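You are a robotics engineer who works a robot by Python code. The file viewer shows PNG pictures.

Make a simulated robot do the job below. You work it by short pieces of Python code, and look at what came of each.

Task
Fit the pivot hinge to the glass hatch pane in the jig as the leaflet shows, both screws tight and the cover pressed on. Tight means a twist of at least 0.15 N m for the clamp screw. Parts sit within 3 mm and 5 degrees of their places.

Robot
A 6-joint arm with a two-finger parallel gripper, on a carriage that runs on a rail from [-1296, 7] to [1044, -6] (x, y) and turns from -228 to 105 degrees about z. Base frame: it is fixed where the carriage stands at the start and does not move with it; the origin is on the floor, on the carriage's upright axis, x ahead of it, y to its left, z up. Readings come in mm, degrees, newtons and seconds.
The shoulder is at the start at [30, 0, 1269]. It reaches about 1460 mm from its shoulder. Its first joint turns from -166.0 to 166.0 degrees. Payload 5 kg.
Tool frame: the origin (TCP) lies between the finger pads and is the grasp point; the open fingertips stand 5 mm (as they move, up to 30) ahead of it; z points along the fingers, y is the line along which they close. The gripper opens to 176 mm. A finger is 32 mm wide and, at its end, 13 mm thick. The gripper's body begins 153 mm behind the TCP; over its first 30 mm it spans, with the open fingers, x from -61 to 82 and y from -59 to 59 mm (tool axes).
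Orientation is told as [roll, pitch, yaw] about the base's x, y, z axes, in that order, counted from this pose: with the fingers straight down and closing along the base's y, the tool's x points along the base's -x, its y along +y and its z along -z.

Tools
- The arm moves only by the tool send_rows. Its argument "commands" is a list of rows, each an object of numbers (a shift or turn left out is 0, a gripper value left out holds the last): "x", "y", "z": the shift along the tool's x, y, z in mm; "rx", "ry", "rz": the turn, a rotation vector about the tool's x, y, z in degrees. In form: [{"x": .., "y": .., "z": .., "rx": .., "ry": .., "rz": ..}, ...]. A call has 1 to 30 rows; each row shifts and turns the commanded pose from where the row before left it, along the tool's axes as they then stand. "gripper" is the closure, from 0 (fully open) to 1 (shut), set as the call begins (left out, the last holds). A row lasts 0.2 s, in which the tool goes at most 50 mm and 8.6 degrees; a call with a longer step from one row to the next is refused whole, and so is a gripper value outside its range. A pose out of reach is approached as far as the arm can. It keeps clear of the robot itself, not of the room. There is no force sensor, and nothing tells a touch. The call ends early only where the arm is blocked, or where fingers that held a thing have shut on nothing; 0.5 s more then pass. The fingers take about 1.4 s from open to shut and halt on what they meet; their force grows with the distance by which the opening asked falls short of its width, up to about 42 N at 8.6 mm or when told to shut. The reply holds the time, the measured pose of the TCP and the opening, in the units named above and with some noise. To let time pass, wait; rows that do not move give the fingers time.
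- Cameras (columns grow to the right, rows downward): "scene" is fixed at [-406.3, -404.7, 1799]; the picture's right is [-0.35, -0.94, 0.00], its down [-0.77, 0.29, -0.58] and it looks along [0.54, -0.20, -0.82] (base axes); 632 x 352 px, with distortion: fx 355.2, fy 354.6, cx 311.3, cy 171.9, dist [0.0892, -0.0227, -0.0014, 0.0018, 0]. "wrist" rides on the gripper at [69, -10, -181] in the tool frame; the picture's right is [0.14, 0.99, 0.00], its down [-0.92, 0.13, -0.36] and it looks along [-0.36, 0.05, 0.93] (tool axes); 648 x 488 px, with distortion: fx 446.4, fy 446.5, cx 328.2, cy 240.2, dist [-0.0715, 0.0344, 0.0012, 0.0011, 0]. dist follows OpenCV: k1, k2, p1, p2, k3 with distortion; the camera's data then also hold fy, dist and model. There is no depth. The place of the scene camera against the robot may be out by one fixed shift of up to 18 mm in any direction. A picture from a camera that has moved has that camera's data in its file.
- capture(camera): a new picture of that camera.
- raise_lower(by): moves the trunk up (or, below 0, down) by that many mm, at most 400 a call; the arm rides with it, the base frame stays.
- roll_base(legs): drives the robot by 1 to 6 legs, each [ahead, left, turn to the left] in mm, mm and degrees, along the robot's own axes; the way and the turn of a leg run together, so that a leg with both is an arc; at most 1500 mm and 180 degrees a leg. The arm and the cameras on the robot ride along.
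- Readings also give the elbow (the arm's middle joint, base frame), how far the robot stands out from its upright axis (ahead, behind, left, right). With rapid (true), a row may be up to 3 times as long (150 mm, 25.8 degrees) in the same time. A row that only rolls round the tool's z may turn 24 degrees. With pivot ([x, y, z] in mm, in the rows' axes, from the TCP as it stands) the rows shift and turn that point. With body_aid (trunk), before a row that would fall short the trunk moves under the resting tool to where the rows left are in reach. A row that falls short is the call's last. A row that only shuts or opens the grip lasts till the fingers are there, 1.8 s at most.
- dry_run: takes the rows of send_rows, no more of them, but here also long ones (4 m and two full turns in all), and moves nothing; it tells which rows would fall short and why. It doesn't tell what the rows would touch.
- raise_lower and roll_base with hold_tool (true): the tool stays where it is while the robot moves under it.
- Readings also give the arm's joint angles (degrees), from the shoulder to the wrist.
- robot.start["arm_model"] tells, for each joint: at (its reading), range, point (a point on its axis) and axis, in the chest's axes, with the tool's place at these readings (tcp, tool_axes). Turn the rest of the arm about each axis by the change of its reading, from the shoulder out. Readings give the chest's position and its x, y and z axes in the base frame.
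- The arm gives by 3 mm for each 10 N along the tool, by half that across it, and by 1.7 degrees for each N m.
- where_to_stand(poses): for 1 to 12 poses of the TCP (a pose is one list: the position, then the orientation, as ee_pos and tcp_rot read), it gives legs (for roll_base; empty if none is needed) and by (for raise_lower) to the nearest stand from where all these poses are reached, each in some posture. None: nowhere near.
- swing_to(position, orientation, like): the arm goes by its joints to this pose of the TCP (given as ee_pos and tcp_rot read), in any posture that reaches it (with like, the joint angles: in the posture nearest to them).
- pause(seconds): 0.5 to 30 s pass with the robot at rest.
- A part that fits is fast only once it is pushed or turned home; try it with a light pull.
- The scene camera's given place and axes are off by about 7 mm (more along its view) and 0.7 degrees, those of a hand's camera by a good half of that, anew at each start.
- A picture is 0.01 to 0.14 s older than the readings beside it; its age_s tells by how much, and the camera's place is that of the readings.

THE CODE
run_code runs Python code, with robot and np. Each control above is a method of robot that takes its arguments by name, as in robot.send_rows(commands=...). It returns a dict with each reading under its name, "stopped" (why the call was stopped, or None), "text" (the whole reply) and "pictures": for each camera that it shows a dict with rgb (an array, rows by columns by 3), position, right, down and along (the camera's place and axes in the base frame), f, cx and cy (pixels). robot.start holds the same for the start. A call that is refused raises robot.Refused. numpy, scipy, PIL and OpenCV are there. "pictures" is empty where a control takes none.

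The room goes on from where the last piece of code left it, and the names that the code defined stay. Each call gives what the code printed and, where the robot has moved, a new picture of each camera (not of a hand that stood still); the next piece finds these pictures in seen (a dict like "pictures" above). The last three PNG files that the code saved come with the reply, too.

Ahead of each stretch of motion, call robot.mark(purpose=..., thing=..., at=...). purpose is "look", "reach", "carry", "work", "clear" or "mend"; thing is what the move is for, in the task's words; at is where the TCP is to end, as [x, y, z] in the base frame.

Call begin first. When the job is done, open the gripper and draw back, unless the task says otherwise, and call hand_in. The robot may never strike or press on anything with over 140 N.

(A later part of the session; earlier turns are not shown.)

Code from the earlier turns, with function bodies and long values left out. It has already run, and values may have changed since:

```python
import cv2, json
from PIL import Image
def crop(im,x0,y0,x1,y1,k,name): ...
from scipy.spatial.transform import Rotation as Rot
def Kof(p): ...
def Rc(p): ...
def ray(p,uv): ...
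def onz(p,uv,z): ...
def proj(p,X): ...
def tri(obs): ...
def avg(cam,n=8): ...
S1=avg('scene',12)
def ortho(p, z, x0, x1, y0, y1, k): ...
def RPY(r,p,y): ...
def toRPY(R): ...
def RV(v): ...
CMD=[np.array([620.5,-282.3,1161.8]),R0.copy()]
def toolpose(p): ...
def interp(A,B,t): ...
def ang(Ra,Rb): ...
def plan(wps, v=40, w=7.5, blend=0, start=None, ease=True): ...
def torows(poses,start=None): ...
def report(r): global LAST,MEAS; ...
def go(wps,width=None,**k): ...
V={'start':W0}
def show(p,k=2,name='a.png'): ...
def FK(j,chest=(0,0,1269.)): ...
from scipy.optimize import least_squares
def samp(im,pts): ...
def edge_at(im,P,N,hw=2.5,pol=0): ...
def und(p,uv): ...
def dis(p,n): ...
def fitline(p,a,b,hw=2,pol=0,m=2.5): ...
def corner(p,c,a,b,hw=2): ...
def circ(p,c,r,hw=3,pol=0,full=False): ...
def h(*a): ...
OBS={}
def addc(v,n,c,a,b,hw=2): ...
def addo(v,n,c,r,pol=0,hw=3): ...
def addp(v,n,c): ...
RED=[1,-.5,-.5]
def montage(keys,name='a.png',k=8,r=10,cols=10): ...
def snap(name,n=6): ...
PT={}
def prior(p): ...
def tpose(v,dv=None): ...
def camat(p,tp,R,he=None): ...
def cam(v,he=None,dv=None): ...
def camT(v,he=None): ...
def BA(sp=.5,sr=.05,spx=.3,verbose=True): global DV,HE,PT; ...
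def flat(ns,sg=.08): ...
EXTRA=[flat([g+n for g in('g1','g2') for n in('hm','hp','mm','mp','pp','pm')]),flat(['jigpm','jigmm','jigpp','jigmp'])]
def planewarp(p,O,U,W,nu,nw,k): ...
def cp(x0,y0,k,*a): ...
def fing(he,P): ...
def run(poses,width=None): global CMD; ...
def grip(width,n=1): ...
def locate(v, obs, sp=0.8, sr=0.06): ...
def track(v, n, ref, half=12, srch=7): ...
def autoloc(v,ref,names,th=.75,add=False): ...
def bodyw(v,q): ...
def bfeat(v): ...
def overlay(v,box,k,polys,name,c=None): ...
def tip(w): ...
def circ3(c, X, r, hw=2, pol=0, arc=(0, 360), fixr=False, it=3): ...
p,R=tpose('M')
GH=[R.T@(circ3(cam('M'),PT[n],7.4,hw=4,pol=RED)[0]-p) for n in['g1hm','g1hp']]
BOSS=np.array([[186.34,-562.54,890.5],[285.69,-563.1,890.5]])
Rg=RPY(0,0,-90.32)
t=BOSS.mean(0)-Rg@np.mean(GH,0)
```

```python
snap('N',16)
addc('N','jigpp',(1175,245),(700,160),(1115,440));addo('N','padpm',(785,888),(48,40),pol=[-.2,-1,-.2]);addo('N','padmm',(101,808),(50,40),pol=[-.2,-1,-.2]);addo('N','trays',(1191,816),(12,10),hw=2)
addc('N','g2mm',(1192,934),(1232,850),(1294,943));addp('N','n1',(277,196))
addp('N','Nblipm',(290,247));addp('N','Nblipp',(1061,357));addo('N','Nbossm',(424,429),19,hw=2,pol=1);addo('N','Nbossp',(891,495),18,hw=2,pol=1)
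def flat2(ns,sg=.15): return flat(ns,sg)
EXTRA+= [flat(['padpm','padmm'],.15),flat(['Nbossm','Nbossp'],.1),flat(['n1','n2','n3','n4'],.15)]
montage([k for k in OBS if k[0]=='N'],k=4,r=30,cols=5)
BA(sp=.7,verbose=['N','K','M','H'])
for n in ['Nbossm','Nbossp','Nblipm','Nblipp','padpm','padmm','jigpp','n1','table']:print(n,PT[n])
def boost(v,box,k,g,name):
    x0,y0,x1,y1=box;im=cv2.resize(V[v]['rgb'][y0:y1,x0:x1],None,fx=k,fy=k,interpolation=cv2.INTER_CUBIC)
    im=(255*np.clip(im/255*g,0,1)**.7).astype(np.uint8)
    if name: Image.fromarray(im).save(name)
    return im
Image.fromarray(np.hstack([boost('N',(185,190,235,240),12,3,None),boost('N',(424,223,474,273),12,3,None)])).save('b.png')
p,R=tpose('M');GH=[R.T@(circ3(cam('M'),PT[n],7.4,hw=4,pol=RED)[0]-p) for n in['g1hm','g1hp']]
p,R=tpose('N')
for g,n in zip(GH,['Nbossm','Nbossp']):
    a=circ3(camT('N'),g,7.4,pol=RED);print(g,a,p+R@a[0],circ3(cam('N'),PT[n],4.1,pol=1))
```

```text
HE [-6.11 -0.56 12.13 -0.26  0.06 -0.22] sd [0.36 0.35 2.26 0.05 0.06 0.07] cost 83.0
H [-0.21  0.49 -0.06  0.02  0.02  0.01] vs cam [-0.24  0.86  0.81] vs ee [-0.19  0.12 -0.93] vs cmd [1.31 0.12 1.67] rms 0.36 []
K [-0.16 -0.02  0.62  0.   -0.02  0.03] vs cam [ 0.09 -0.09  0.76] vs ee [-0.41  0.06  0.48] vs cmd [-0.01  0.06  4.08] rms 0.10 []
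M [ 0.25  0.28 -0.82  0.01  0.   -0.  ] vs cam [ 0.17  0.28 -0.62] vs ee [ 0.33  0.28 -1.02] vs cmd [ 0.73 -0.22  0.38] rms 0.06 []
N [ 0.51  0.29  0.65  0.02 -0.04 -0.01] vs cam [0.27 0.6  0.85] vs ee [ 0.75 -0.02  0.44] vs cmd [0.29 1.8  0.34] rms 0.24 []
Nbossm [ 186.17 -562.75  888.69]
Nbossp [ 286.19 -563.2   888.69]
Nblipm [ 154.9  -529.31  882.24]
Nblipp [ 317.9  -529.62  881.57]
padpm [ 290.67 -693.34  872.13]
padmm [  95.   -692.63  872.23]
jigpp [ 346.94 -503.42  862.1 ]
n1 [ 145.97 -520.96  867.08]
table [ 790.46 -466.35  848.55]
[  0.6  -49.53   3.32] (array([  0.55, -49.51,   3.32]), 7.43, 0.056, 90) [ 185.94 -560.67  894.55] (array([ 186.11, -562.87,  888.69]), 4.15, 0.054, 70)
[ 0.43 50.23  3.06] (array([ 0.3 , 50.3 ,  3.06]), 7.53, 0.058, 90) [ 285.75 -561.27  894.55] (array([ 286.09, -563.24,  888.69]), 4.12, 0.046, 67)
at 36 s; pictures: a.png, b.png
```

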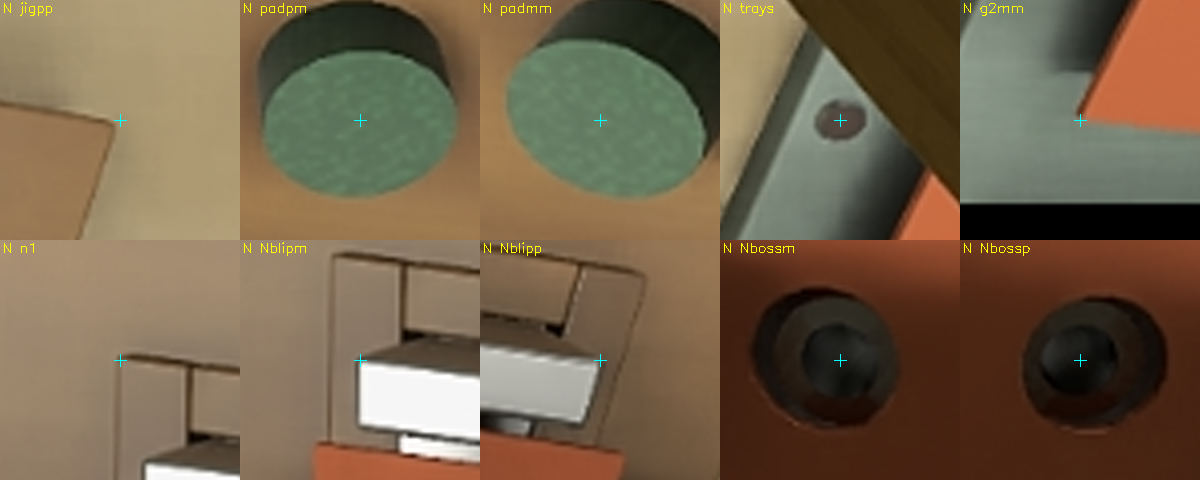

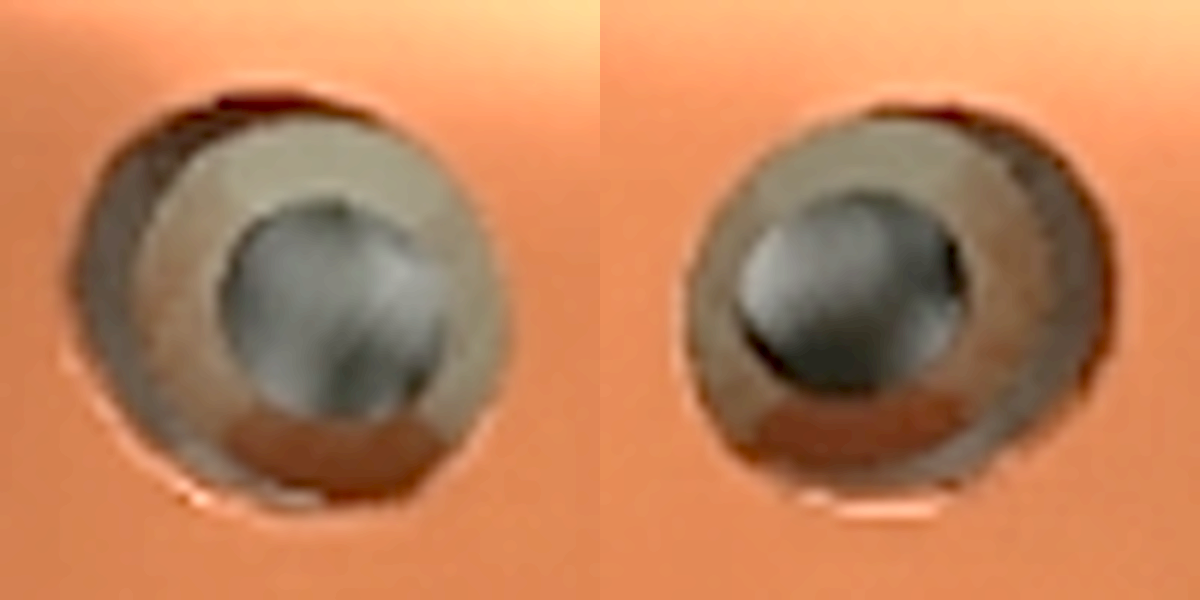

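```python
JI=[0,1,3,4,5,6]
def IK(p,R,j0,chest=(0,0,1269.)):
    j0=np.array(j0,float)
    def f(x):
        j=j0.copy();j[JI]=x;q,Q=FK(j,chest);return np.r_[q-p,Rot.from_matrix(Q@R.T).as_rotvec()*500]
    o=least_squares(f,j0[JI]);return o.x
prev=None
for v in V:
    if v in('I2',): continue
    q=V[v];jc=IK(*q['cmd'],q['j']);ja=IK(*tpose(v),q['j'])
    print(v,'dq',(jc-prev).round(1) if prev is not None else 0,'err',(ja-jc).round(2),'read',(np.array(q['j'])[JI]-jc).round(2),'| cart',tpose(v)[0]-q['cmd'][0],np.degrees(Rot.from_matrix(tpose(v)[1]@q['cmd'][1].T).as_rotvec()));prev=jc
```

```text
start dq 0 err [ 0.01 -0.04  0.04  0.01  0.01  0.01] read [ 0.04  0.05  0.03 -0.    0.02 -0.05] | cart [-0.44  0.16  0.24] [ 0.01  0.   -0.02]
A dq [28.2 15.  -7.7 -0.  -7.2 -3.2] err [ 0.09  0.09 -0.47  0.59  0.85 -0.45] read [ 0.15  0.08 -0.52  0.6   0.84 -0.56] | cart [ 0.82 -0.03  1.16] [ 0.56  0.02 -0.14]
B dq [17.8 -1.6  2.2  0.  -0.5 42.2] err [-0.11 -0.09 -0.13  0.28  0.31  0.04] read [-0.07 -0.01 -0.08  0.3   0.19 -0.04] | cart [2.23 0.61 1.71] [ 0.14 -0.11 -0.17]
C dq [  5.1   2.2  -2.3 -83.1 -24.1  87.1] err [ 0.07 -0.12  0.18  0.36 -0.4  -0.34] read [ 0.05 -0.02  0.07  1.6  -0.39 -1.65] | cart [0.84 1.83 0.22] [ 0.14 -0.33  0.12]
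D dq [  -2.2   -5.2   15.1   83.1   14.3 -165. ] err [ 0.12  0.02 -0.07  0.15  0.15 -0.4 ] read [ 0.06  0.04  0.03 -0.    0.02 -0.27] | cart [-0.92 -0.3   0.07] [ 0.1  -0.03  0.14]
E dq [-26.7   8.4  -8.9  -0.    0.5  16. ] err [-0.    0.08  0.08 -0.42 -0.    0.62] read [ 0.01  0.05  0.12 -0.5  -0.07  0.68] | cart [-1.64  0.51 -1.24] [ 0.01  0.22 -0.23]
F dq [-0.   4.3 -0.1 -0.  -4.2 -0. ] err [ 0.12  0.01  0.12  0.59 -0.14 -0.37] read [ 0.12  0.02  0.17  0.5  -0.19 -0.38] | cart [-0.85  0.32 -0.47] [ 0.11 -0.14 -0.32]
G dq [-0.  0. -0. -0.  0.  0.] err [ 0.09 -0.07  0.19  0.73 -0.18 -0.51] read [ 0.12 -0.08  0.17  0.7  -0.19 -0.58] | cart [-0.52  0.89  0.23] [ 0.1  -0.2  -0.27]
H dq [ 22.1  -3.7  14.2   0.  -10.5 -21.2] err [-0.11 -0.11 -0.29  0.22  0.75 -0.31] read [-0.18 -0.15 -0.26 -0.6   0.61  0.52] | cart [1.31 0.12 1.67] [0.34 0.09 0.2 ]
I dq [-0.   1.2 -0.2 -0.  -1.   0.3] err [ 0.3  -0.45  0.23  4.73 -0.03 -4.72] read [ 0.23 -0.41  0.09  4.8   0.12 -4.94] | cart [-0.22 -0.2   4.33] [-0.09 -0.55 -0.28]
J dq [ 0.  -0.   0.   0.  -0.  -0.5] err [ 0.19 -0.45  0.06  2.22  0.4  -2.12] read [ 0.21 -0.4   0.04  2.6   0.26 -2.62] | cart [-0.58 -0.01  4.54] [ 0.09 -0.23 -0.28]
K dq [-0.  0. -0.  0.  0. -0.] err [ 0.07 -0.39  0.01  1.2   0.43 -0.99] read [ 0.11 -0.4   0.04  1.5   0.36 -1.42] | cart [-0.01  0.06  4.08] [ 0.09 -0.11 -0.27]
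L dq [-18.    4.6 -22.1  -0.   17.5 108.4] err [ 0.05  0.12 -0.15 -0.02  0.42 -0.09] read [ 0.07  0.08 -0.22  0.1   0.44 -0.22] | cart [-1.37  0.56 -1.03] [0.3  0.25 0.05]
M dq [-0.   1.9 -0.3 -0.  -1.6  0. ] err [-0.02  0.06 -0.31  0.08  0.53 -0.22] read [-0.01  0.09 -0.41  0.    0.53 -0.13] | cart [ 0.73 -0.22  0.38] [0.24 0.15 0.17]
N dq [ 18.2  -7.4  22.1   0.  -14.6 -18.2] err [-0.1  -0.02 -0.07 -0.18  0.46  0.15] read [-0.09  0.01 -0.08 -0.4   0.46  0.26] | cart [0.29 1.8  0.34] [0.34 0.15 0.12]
at 36 s; pictures: none, as the robot has not moved
```

```python
def goff(v,names=('padpm','padmm','jigpp','n1','Nblipm','Nblipp'),ref='N',pol=1):
    ob={}
    for n in names:
        if n[:3]=='pad':
            a=circ3(cam(v),PT[n],14,hw=5,pol=[-.2,-1,-.2]);b=circ3(cam(ref),PT[n],14,hw=5,pol=[-.2,-1,-.2]);ob[n]=proj(cam(v),a[0]-b[0]+onz(cam(ref),OBS[(ref,n)],PT[n][2]))[0]
        else:
            uv,sc=track(v,n,ref)
            if sc>.7: ob[n]=uv
    locate(v,ob);p,R=tpose(v);H=[]
    for g,b in zip(GH,BOSS):
        a=circ3(camT(v),g,7.4,pol=RED);H.append(p+R@a[0]);print('in hand',a[0]-g,'hole',H[-1],'boss-hole',b-H[-1],'seen boss',circ3(cam(v),b,4.1,pol=pol)[0]-b)
BOSS=np.array([[186.15,-562.83,888.8],[286.05,-563.2,888.8]])
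r=go([((235.7,-564.1,894.6),RPY(0,0,-90.15))],v=2)
snap('O',12);goff('O')
```

```text
t 36.9 stop None grip 161.6 | cmd [ 235.7 -564.1  894.6] [  0.     0.   -90.15] | cam-cmd [0.79 2.5  0.18] [ 0.17  0.11 -0.06] | ee-cmd [0.9 1.9 0.4] | j [69.8, 45.9, 0.0, 127.0, -0.4, 7.4, 20.7]
O tcp [ 236.25 -561.91  894.7 ] vs cmd [0.55 2.19 0.1 ] res [0.59 0.73 0.11 0.59 0.16 0.07]
in hand [-0.08 -0.06  0.  ] hole [ 186.66 -561.2   891.42] boss-hole [-0.51 -1.63 -2.62] seen boss [-0.07  0.06  0.  ]
in hand [-0.12  0.06  0.  ] hole [ 286.54 -561.77  891.6 ] boss-hole [-0.49 -1.43 -2.8 ] seen boss [-0.03 -0.07  0.  ]
at 37 s; pictures: scene, wrist
```

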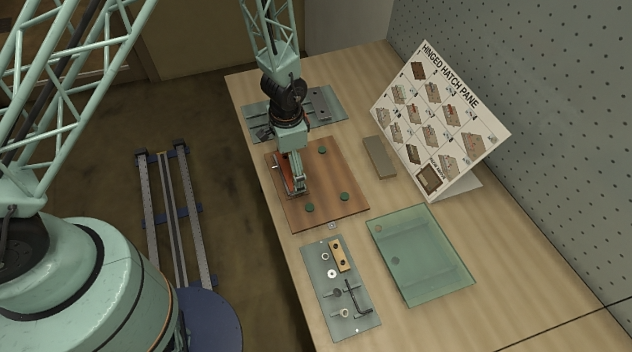

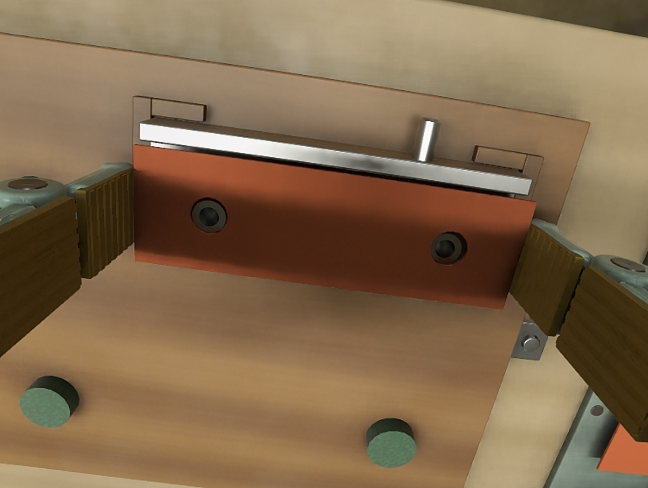

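```python
def nudge(d,yaw=0,v=2,width=None,**k): return go([(CMD[0]+d,RV([0,0,yaw])@CMD[1])],v=v,width=width,**k)
r=nudge([-.5,-1.55,-.3],yaw=.1)
snap('P',12);goff('P')
Image.fromarray(np.hstack([boost('P',(185,190,235,240),12,3,None),boost('P',(424,223,474,273),12,3,None)])).save('b.png')
```

```text
t 37.5 stop None grip 161.6 | cmd [ 235.2  -565.65  894.3 ] [  0.     0.   -90.05] | cam-cmd [-2.53  0.86 -1.28] [ 0.3  0.1 -0.2] | ee-cmd [-1.4   0.15 -0.3 ] | j [70.1, 46.0, 0.0, 126.8, 0.0, 7.6, 20.1]
P tcp [ 233.98 -564.41  893.79] vs cmd [-1.22  1.24 -0.51] res [0.91 0.74 0.16 0.41 0.11 0.18]
in hand [-0.04 -0.02  0.  ] hole [ 184.44 -563.61  890.51] boss-hole [ 1.71  0.78 -1.71] seen boss [0.03 0.06 0.  ]
in hand [-0.11  0.14  0.  ] hole [ 284.35 -564.29  890.7 ] boss-hole [ 1.7   1.09 -1.9 ] seen boss [ 0.07 -0.05  0.  ]
at 38 s; pictures: scene, wrist, b.png
```

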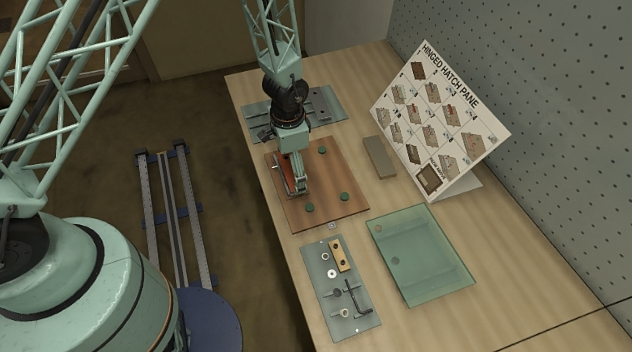

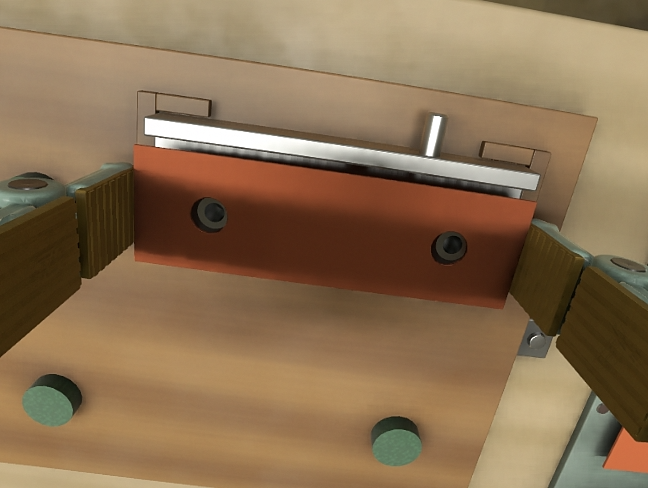

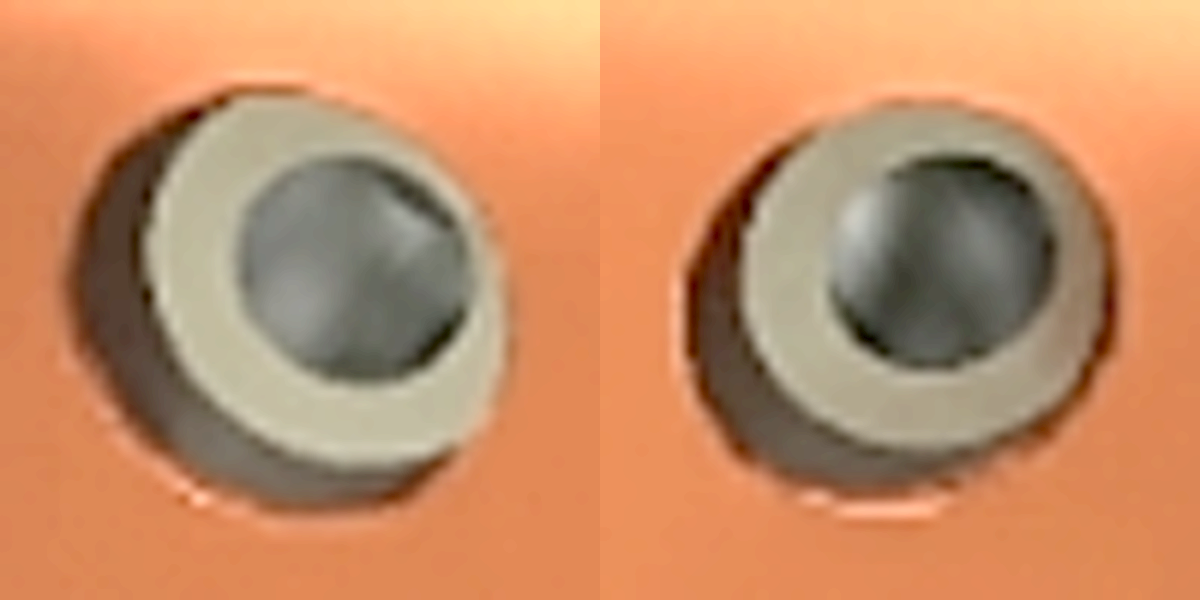

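```python
r=nudge([.5,.9,0],yaw=.1,v=.5)
snap('Q',12);goff('Q')
```

```text
t 38.7 stop None grip 161.6 | cmd [ 235.7  -564.75  894.3 ] [  0.     0.   -89.95] | cam-cmd [-0.28  1.44  0.59] [ 0.17  0.07 -0.26] | ee-cmd [ 0.5   0.25 -0.5 ] | j [70.0, 45.9, 0.0, 126.9, -0.2, 7.4, 20.4]
Q tcp [ 235.2  -563.27  894.23] vs cmd [-0.5   1.48 -0.07] res [0.38 0.46 0.09 0.35 0.19 0.2 ]
in hand [-0.04 -0.01  0.  ] hole [ 185.67 -562.5   890.94] boss-hole [ 0.48 -0.33 -2.14] seen boss [-0.06  0.05  0.  ]
in hand [-0.09  0.08  0.  ] hole [ 285.51 -563.12  891.15] boss-hole [ 0.54 -0.08 -2.35] seen boss [-0.02 -0.09  0.  ]
at 39 s; pictures: scene, wrist
```

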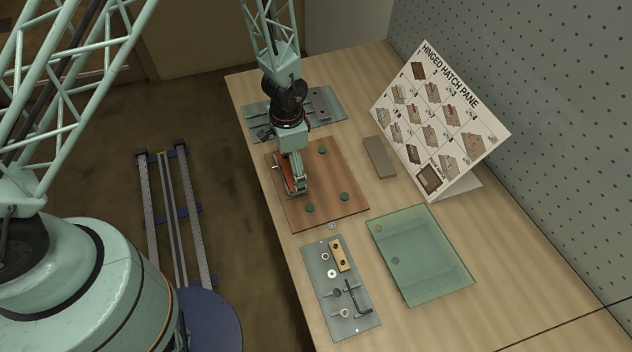

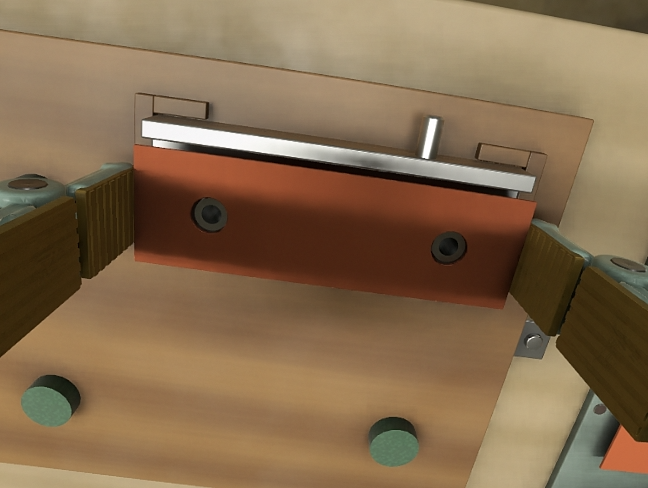

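```python
def path(ds,width=None):
    # list of (dx,dy,dz[,yaw]) offsets from the present command, one per row
    p,R=CMD[0].copy(),CMD[1].copy()
    return run([[p+np.array(d[:3],float),RV([0,0,d[3] if len(d)>3 else 0])@R] for d in ds],width)
r=path([(.3,-.15,0,.08),(.4,-.2,-.8,.1),(.4,-.2,-2,.1),(.4,-.2,-3.5,.1)])
snap('R',12);goff('R')
Image.fromarray(np.hstack([boost('R',(185,190,235,240),12,3,None),boost('R',(424,223,474,273),12,3,None)])).save('b.png')
```

```text
t 39.8 stop None grip 161.6 | cmd [ 236.1  -564.95  890.8 ] [  0.     0.   -89.85] | cam-cmd [1.07 0.91 0.06] [ 0.28  0.05 -0.29] | ee-cmd [0.   1.65 1.  ] | j [69.9, 46.3, 0.0, 126.8, 0.0, 7.2, 20.3]
R tcp [ 235.85 -563.48  891.27] vs cmd [-0.25  1.47  0.47] res [0.48 0.33 0.11 0.41 0.08 0.17]
in hand [-0.31 -0.24  0.  ] hole [ 186.08 -562.99  887.98] boss-hole [0.07 0.16 0.82] seen boss [-0.06  0.03  0.  ]
in hand [-0.33  0.25  0.  ] hole [ 286.32 -563.55  888.19] boss-hole [-0.27  0.35  0.61] seen boss [ 0.03 -0.02  0.  ]
at 40 s; pictures: scene, wrist, b.png
```

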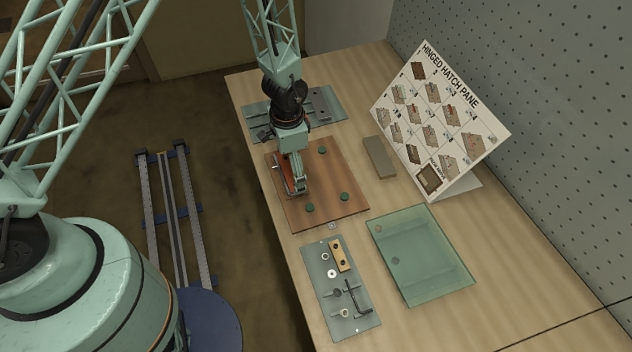

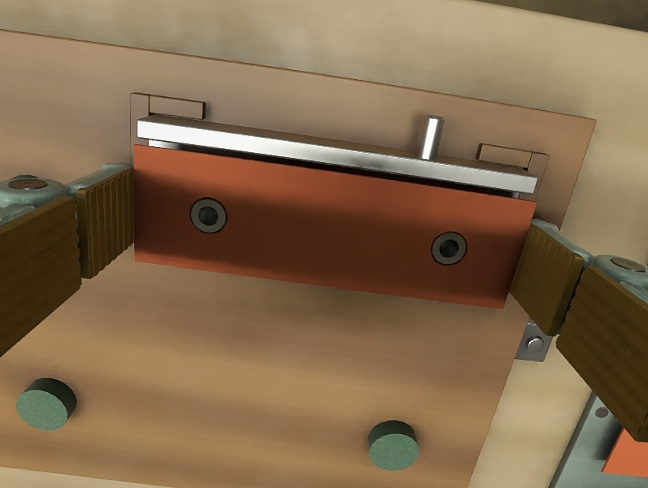

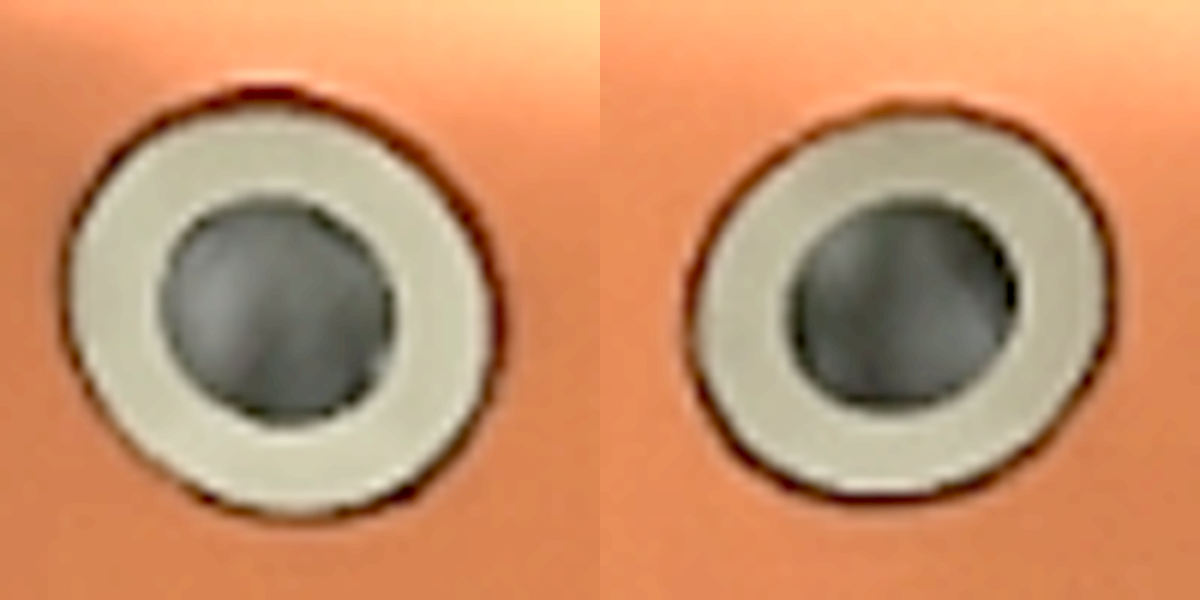

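```python
r=nudge([.2,.5,-13.2],v=4)
show(snap('S'))
ob={n:track('S',n,'N')[0] for n in['jigpp','n1','Nblipm','Nblipp']};locate('S',ob)
```

```text
t 41.0 stop None grip 161.6 | cmd [ 236.3  -564.45  877.6 ] [  0.     0.   -89.85] | cam-cmd [-1.37  0.83  3.23] [ 0.13  0.1  -0.36] | ee-cmd [ 1.   -0.15  2.5 ] | j [69.8, 47.3, 0.0, 126.6, -0.3, 6.3, 20.5]
S tcp [ 236.45 -563.47  880.87] vs cmd [0.15 0.98 3.27] res [0.4  0.68 0.74 1.44]
at 41 s; pictures: scene, wrist, a.png
```

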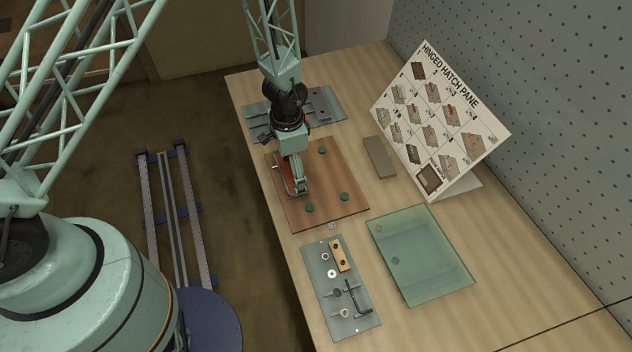

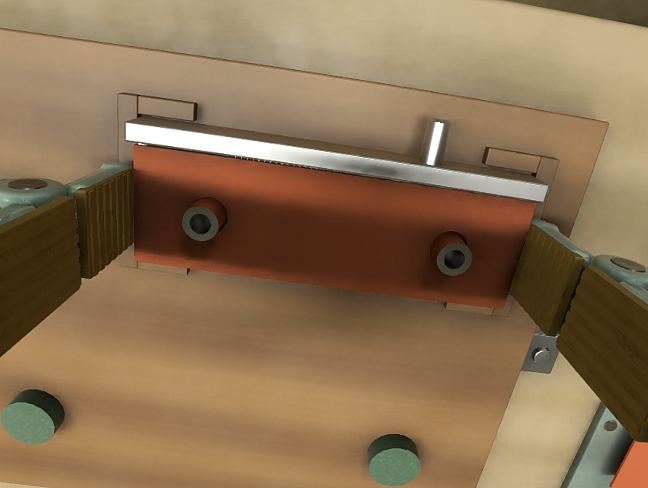

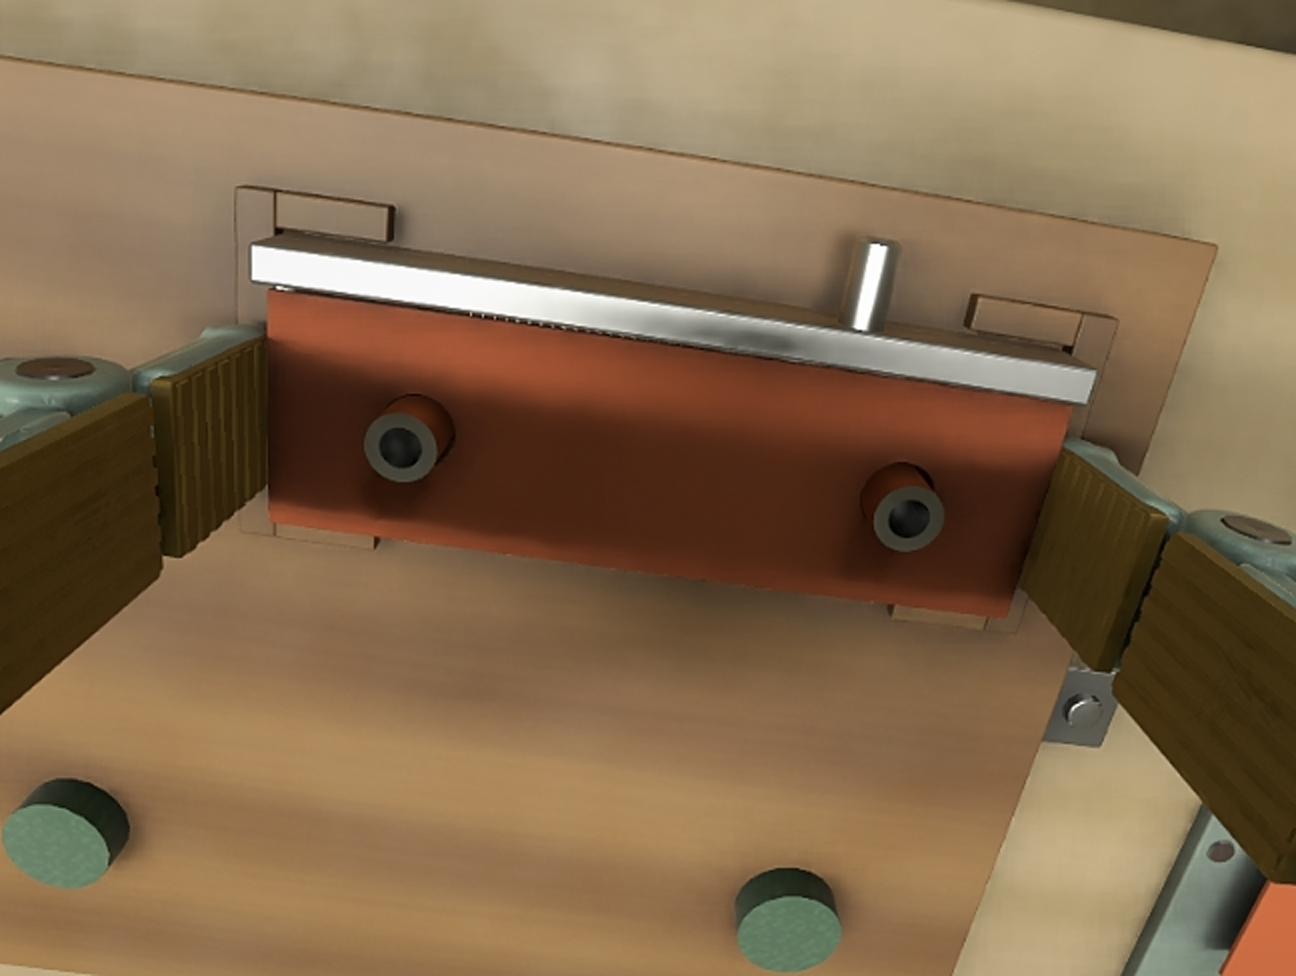

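```python
robot.mark(purpose='clear',thing='first gasket',at=[236,-564,900])
r=path([(0,0,2),(0,0,3),(0,0,3),(0,0,8),(0,0,20)],width=175)
show(snap('T'))
so={'g1hm':cp(230,75,6,(306,293)),'g1hp':cp(230,75,6,(258,179)),'g2hm':cp(230,75,6,(426,261)),'g2hp':cp(230,75,6,(373,151)),
'padpm':cp(230,75,6,(552,445)),'padmm':cp(230,75,6,(689,724)),'jigpp':cp(230,75,6,(204,473)),'jigpm':cp(230,75,6,(611,362)),'table':(224.3,75.5),'traymm':cp(230,75,6,(713,256)),'traymp':cp(230,75,6,(141,411))}
X=np.array([PT[n] for n in so]);uv=np.array(list(so.values()))
X=np.vstack([X,onz(cam('B'),OBS[('B','jigmm')],PT['jigpm'][2])]);uv=np.vstack([uv,cp(230,75,6,(840,798))])
def scam(p,d=None):
    d=SD if d is None else d;C=RV(d[3:])@Rot.from_matrix(Rc(p)).as_matrix();return dict(p,position=p['position']+d[:3],right=C[:,0],down=C[:,1],along=C[:,2])
o=least_squares(lambda d:np.r_[(proj(scam(S1,d),X)-uv).ravel()/.3,d/[12,12,12,.7,.7,.7]],np.zeros(6));SD=o.x;print(SD,np.abs(o.fun[:-6]*.3).max())
SC=scam(S1)
for z in(880,890,900,910):
    q=[onz(SC,u,z) for u in cp(220,70,4,(583,606),(818,529),(1024,848),(757,951),(632,633),(701,762))]
    print(z,np.array(q)[:,:2].round(1).tolist(),np.linalg.norm(q[0]-q[1]),np.linalg.norm(q[1]-q[2]),np.linalg.norm(q[4]-q[5]))
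for n,u,z in [('sleeve1',(282,250),865),('washer1',(336,390),857),('washer2',(380,540),866),('sleeve2',(438,703),866),('screw1',(365,168),880),('screw2',(422,298),880),('t1',(75,183),855),('t2',(407,70),855),('t3',(735,797),855),('t4',(352,947),855),('keyL',(445,434),868),('keyB',(565,715),868),('keyS',(662,680),868)]:
    print(n,onz(SC,cp(290,225,8,u),z))
```

```text
t 42.5 stop None grip 174.9 | cmd [ 236.3  -564.45  897.6 ] [  0.     0.   -89.85] | cam-cmd [2.05 1.57 0.07] [ 0.11 -0.01 -0.23] | ee-cmd [ 1.7   0.75 -1.1 ] | j [69.7, 45.6, 0.0, 126.9, -0.4, 7.6, 20.7]
[ 7.9   4.9  19.85  0.01  0.56  0.32] 0.45626164016854887
880 [[-10.4, -714.0], [-11.5, -906.8], [-263.8, -906.5], [-264.0, -712.8], [-41.9, -737.8], [-143.9, -738.6]] 192.80466027433 252.29462344416737 102.0388208321065
890 [[-14.5, -710.7], [-15.6, -901.4], [-265.2, -901.1], [-265.4, -709.5], [-45.7, -734.2], [-146.7, -735.0]] 190.7510262833416 249.6073397773131 100.95196748238439
900 [[-18.7, -707.3], [-19.7, -896.0], [-266.6, -895.7], [-266.8, -706.2], [-49.5, -730.6], [-149.4, -731.4]] 188.69739229235296 246.92005611045886 99.86511413266214
910 [[-22.8, -704.0], [-23.8, -890.6], [-268.1, -890.4], [-268.3, -702.8], [-53.3, -727.0], [-152.1, -727.7]] 186.64375830136444 244.23277244360452 98.77826078293997
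sleeve1 [ -62.99 -566.61  865.  ]
washer1 [-112.61 -567.11  857.  ]
washer2 [-165.9  -560.39  866.  ]
sleeve2 [-218.35 -558.19  866.  ]
screw1 [ -50.44 -602.22  880.  ]
screw2 [-100.23 -602.49  880.  ]
t1 [ -10.85 -507.88  855.  ]
t2 [ -11.2  -636.69  855.  ]
t3 [-272.85 -636.54  855.  ]
t4 [-271.28 -507.44  855.  ]
keyL [-141.95 -593.84  868.  ]
keyB [-235.45 -594.05  868.  ]
keyS [-236.3  -627.38  868.  ]
at 42 s; pictures: scene, wrist, a.png
```

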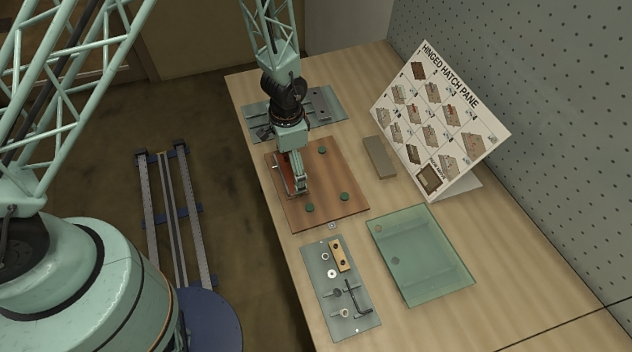

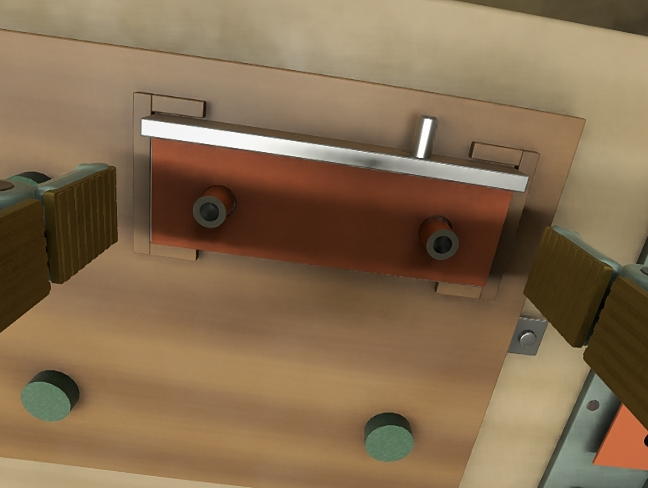

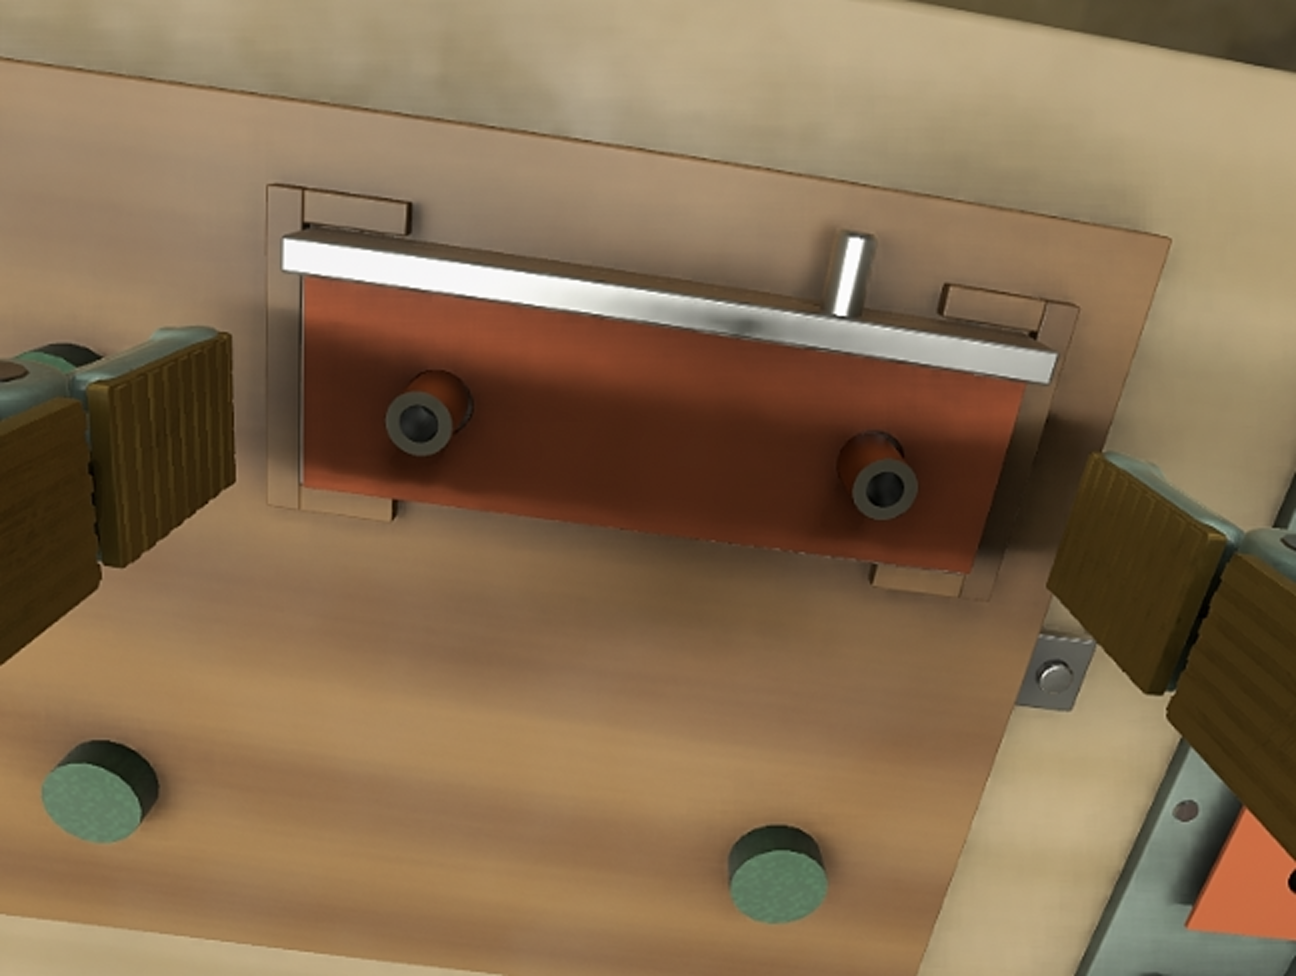

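```python
robot.mark(purpose='reach',thing='first sleeve',at=[-63,-567,886])
Rg=RPY(0,0,-95)
r=go([((236.3,-564.5,950),CMD[1]),((-130,-590,985),Rg)],v=42,blend=40)
show(snap('U',10))
```

```text
t 45.3 stop None grip 174.9 | cmd [-130. -590.  985.] [  0.   0. -95.] | cam-cmd [-0.58  1.96  1.41] [-0.14 -0.52 -0.17] | ee-cmd [-1.1  1.6  1.5] | j [105.5, 37.5, 0.0, 125.7, 1.7, 16.9, -12.1]
at 45 s; pictures: scene, wrist, a.png
```

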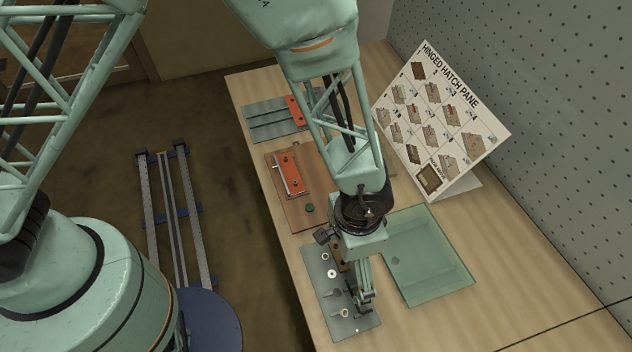

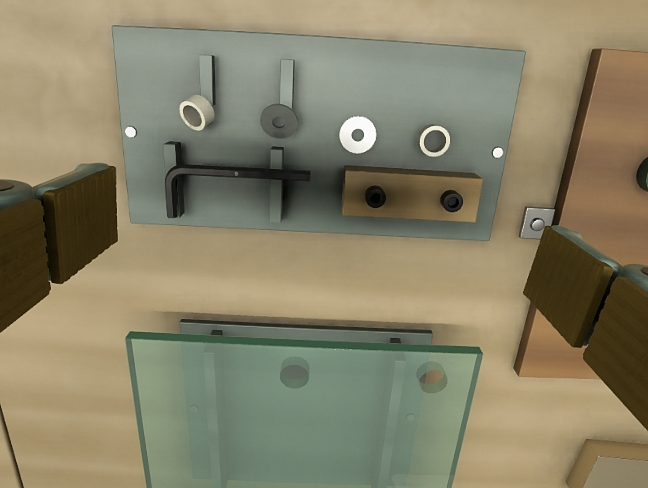

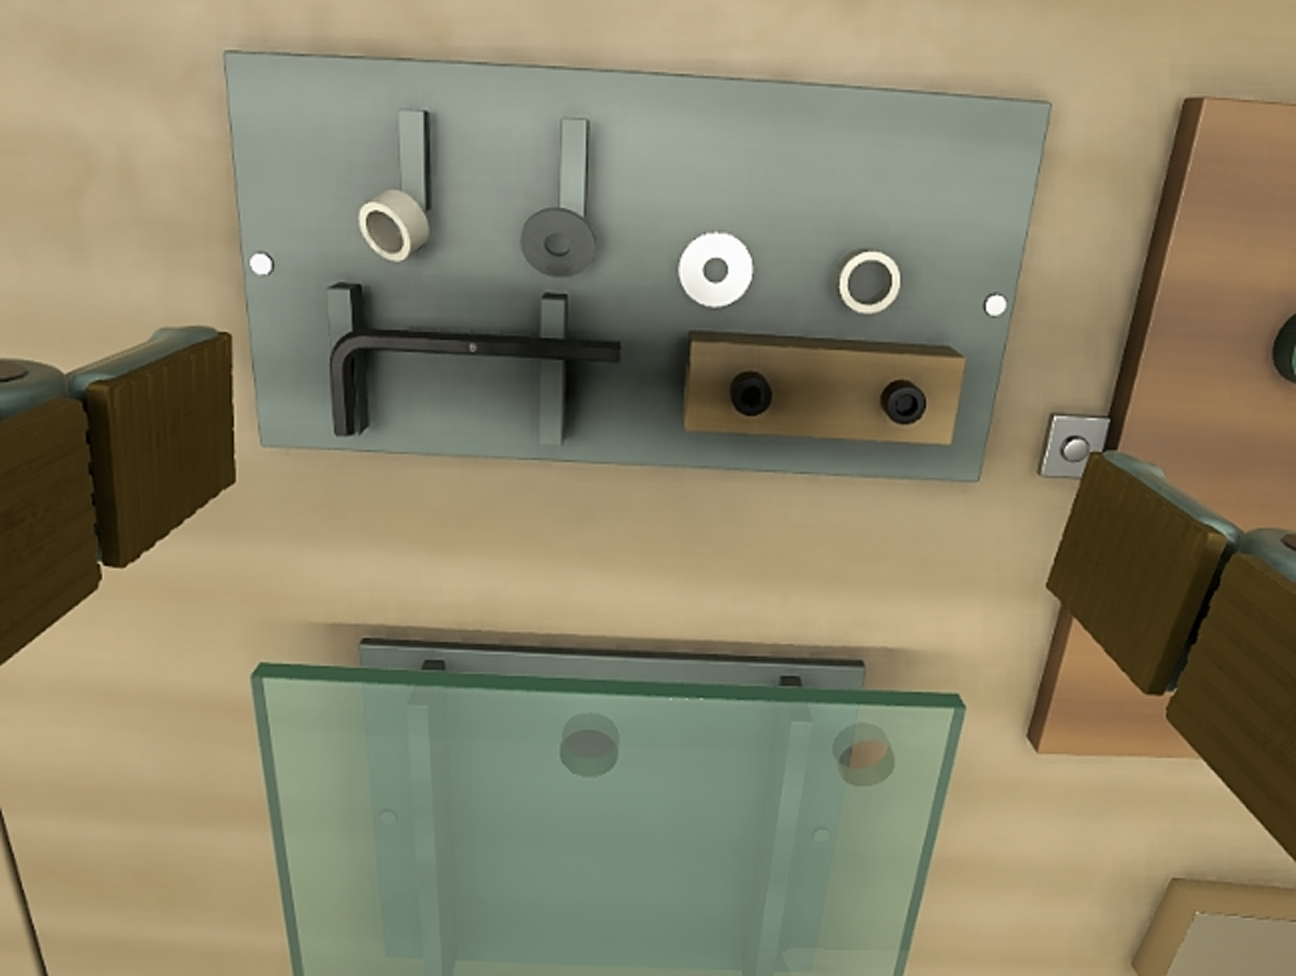

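```python
boost('U',(155,45,325,230),6,1.2,'a.png');boost('U',(325,100,510,235),7,1.2,'b.png');crop(V['U']['rgb'],115,305,495,420,4,'c.png')
addo('U','s1',(261,264),11,hw=2,pol=-1);addo('U','s2',(995,305),11,hw=2,pol=-1)
q=[(224,51),(1052,103),(978,481),(261,445)]
for i,n in enumerate(['tmp','tpp','tpm','tmm']): addc('U',n,q[i],q[i-1],q[(i+1)%4])
addp('U','jigmm',(1040,754));addp('U','jigmp',(1203,98))
BA(sp=.7,verbose=['U'])
c=cam('U')
for n in ['tmp','tpp','tpm','tmm','s1','s2']: print(n,onz(c,OBS[('U',n)],855.5))
print('sleeve1',tri([(c,h((870,283))[0]),(SC,cp(290,225,8,(282,250)))]))
print('washer1',tri([(c,h((716,270))[0]),(SC,cp(290,225,8,(336,390)))]))
print('s1',tri([(c,OBS[('U','s1')]),(SC,cp(290,225,8,(537,843)))]))
print('pane c',tri([(c,h((966,709))[0]),(SC,cp(220,70,4,(583,606)))]),tri([(c,h((251,678))[0]),(SC,cp(220,70,4,(757,951)))]))
def Rside(t): return np.array([[0,-1,0],[-np.sin(np.radians(t)),0,-np.cos(np.radians(t))],[np.cos(np.radians(t)),0,-np.sin(np.radians(t))]]).T
for dz in(0,-120,-200):
    print(dz)
    for p,R,j0 in [((-63,-567,886),RPY(0,0,-90),[96,40,0,125,0,15,0]),((186,-563,900),RPY(0,0,-90),[70,40,0,125,0,15,0]),((-265,-800,897),Rside(9),[126,60,0,80,90,95,0]),((75,-632,890),Rside(22),[110,50,0,110,90,80,0])]:
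        print(p,IK(np.array(p),R,j0,(0,0,1269+dz)))
```

```text
HE [-6.22 -0.59 11.46 -0.26  0.05 -0.17] sd [0.35 0.35 2.22 0.05 0.06 0.06] cost 84.5
U [-0.61 -0.43 -0.01 -0.    0.01 -0.01] vs cam [-0.88 -0.61  0.03] vs ee [-0.35 -0.25 -0.06] vs cmd [-1.45  1.35  1.44] rms 0.07 []
tmp [-268.17 -506.63  855.5 ]
tpp [  -8.79 -506.78  855.5 ]
tpm [  -9.53 -637.61  855.5 ]
tmm [-270.55 -636.04  855.5 ]
s1 [-263.52 -571.01  855.5 ]
s2 [ -15.65 -572.67  855.5 ]
sleeve1 (array([ -60.36, -567.71,  857.71]), array([0.18, 0.18]))
washer1 (array([-111.69, -567.1 ,  854.15]), array([0.51, 0.51]))
s1 (array([-264.02, -571.93,  854.53]), array([0.77, 0.77]))
pane c (array([ -15.03, -709.44,  893.56]), array([0.92, 0.92])) (array([-266.1 , -707.92,  894.06]), array([0.25, 0.25]))
0
(-63, -567, 886) [ 99.32  46.24 130.18  -0.     3.58  -9.31]
(186, -563, 900) [ 74.52  45.01 129.11   0.     5.88  15.49]
(-265, -800, 897) [127.96  87.63  47.53  55.21 108.51 125.91]
(75, -632, 890) [112.66  66.92 110.07  66.26  69.19  92.97]
-120
(-63, -567, 886) [ 99.32  34.37 129.92  -0.    15.7   -9.31]
(186, -563, 900) [ 74.52  33.43 128.49   0.    18.07  15.49]
(-265, -800, 897) [127.96  77.75  56.15  55.57 109.23 127.  ]
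(75, -632, 890) [112.66  56.3  114.53  64.27  71.77  98.92]
-200
(-63, -567, 886) [ 99.32  27.08 128.04  -0.    24.88  -9.31]
(186, -563, 900) [ 74.52  26.4  126.4    0.    27.2   15.49]
(-265, -800, 897) [127.96  72.05  59.34  56.32 110.63 129.21]
(75, -632, 890) [112.66  49.31 115.99  62.76  74.24 104.09]
at 45 s; pictures: a.png, b.png, c.png
```

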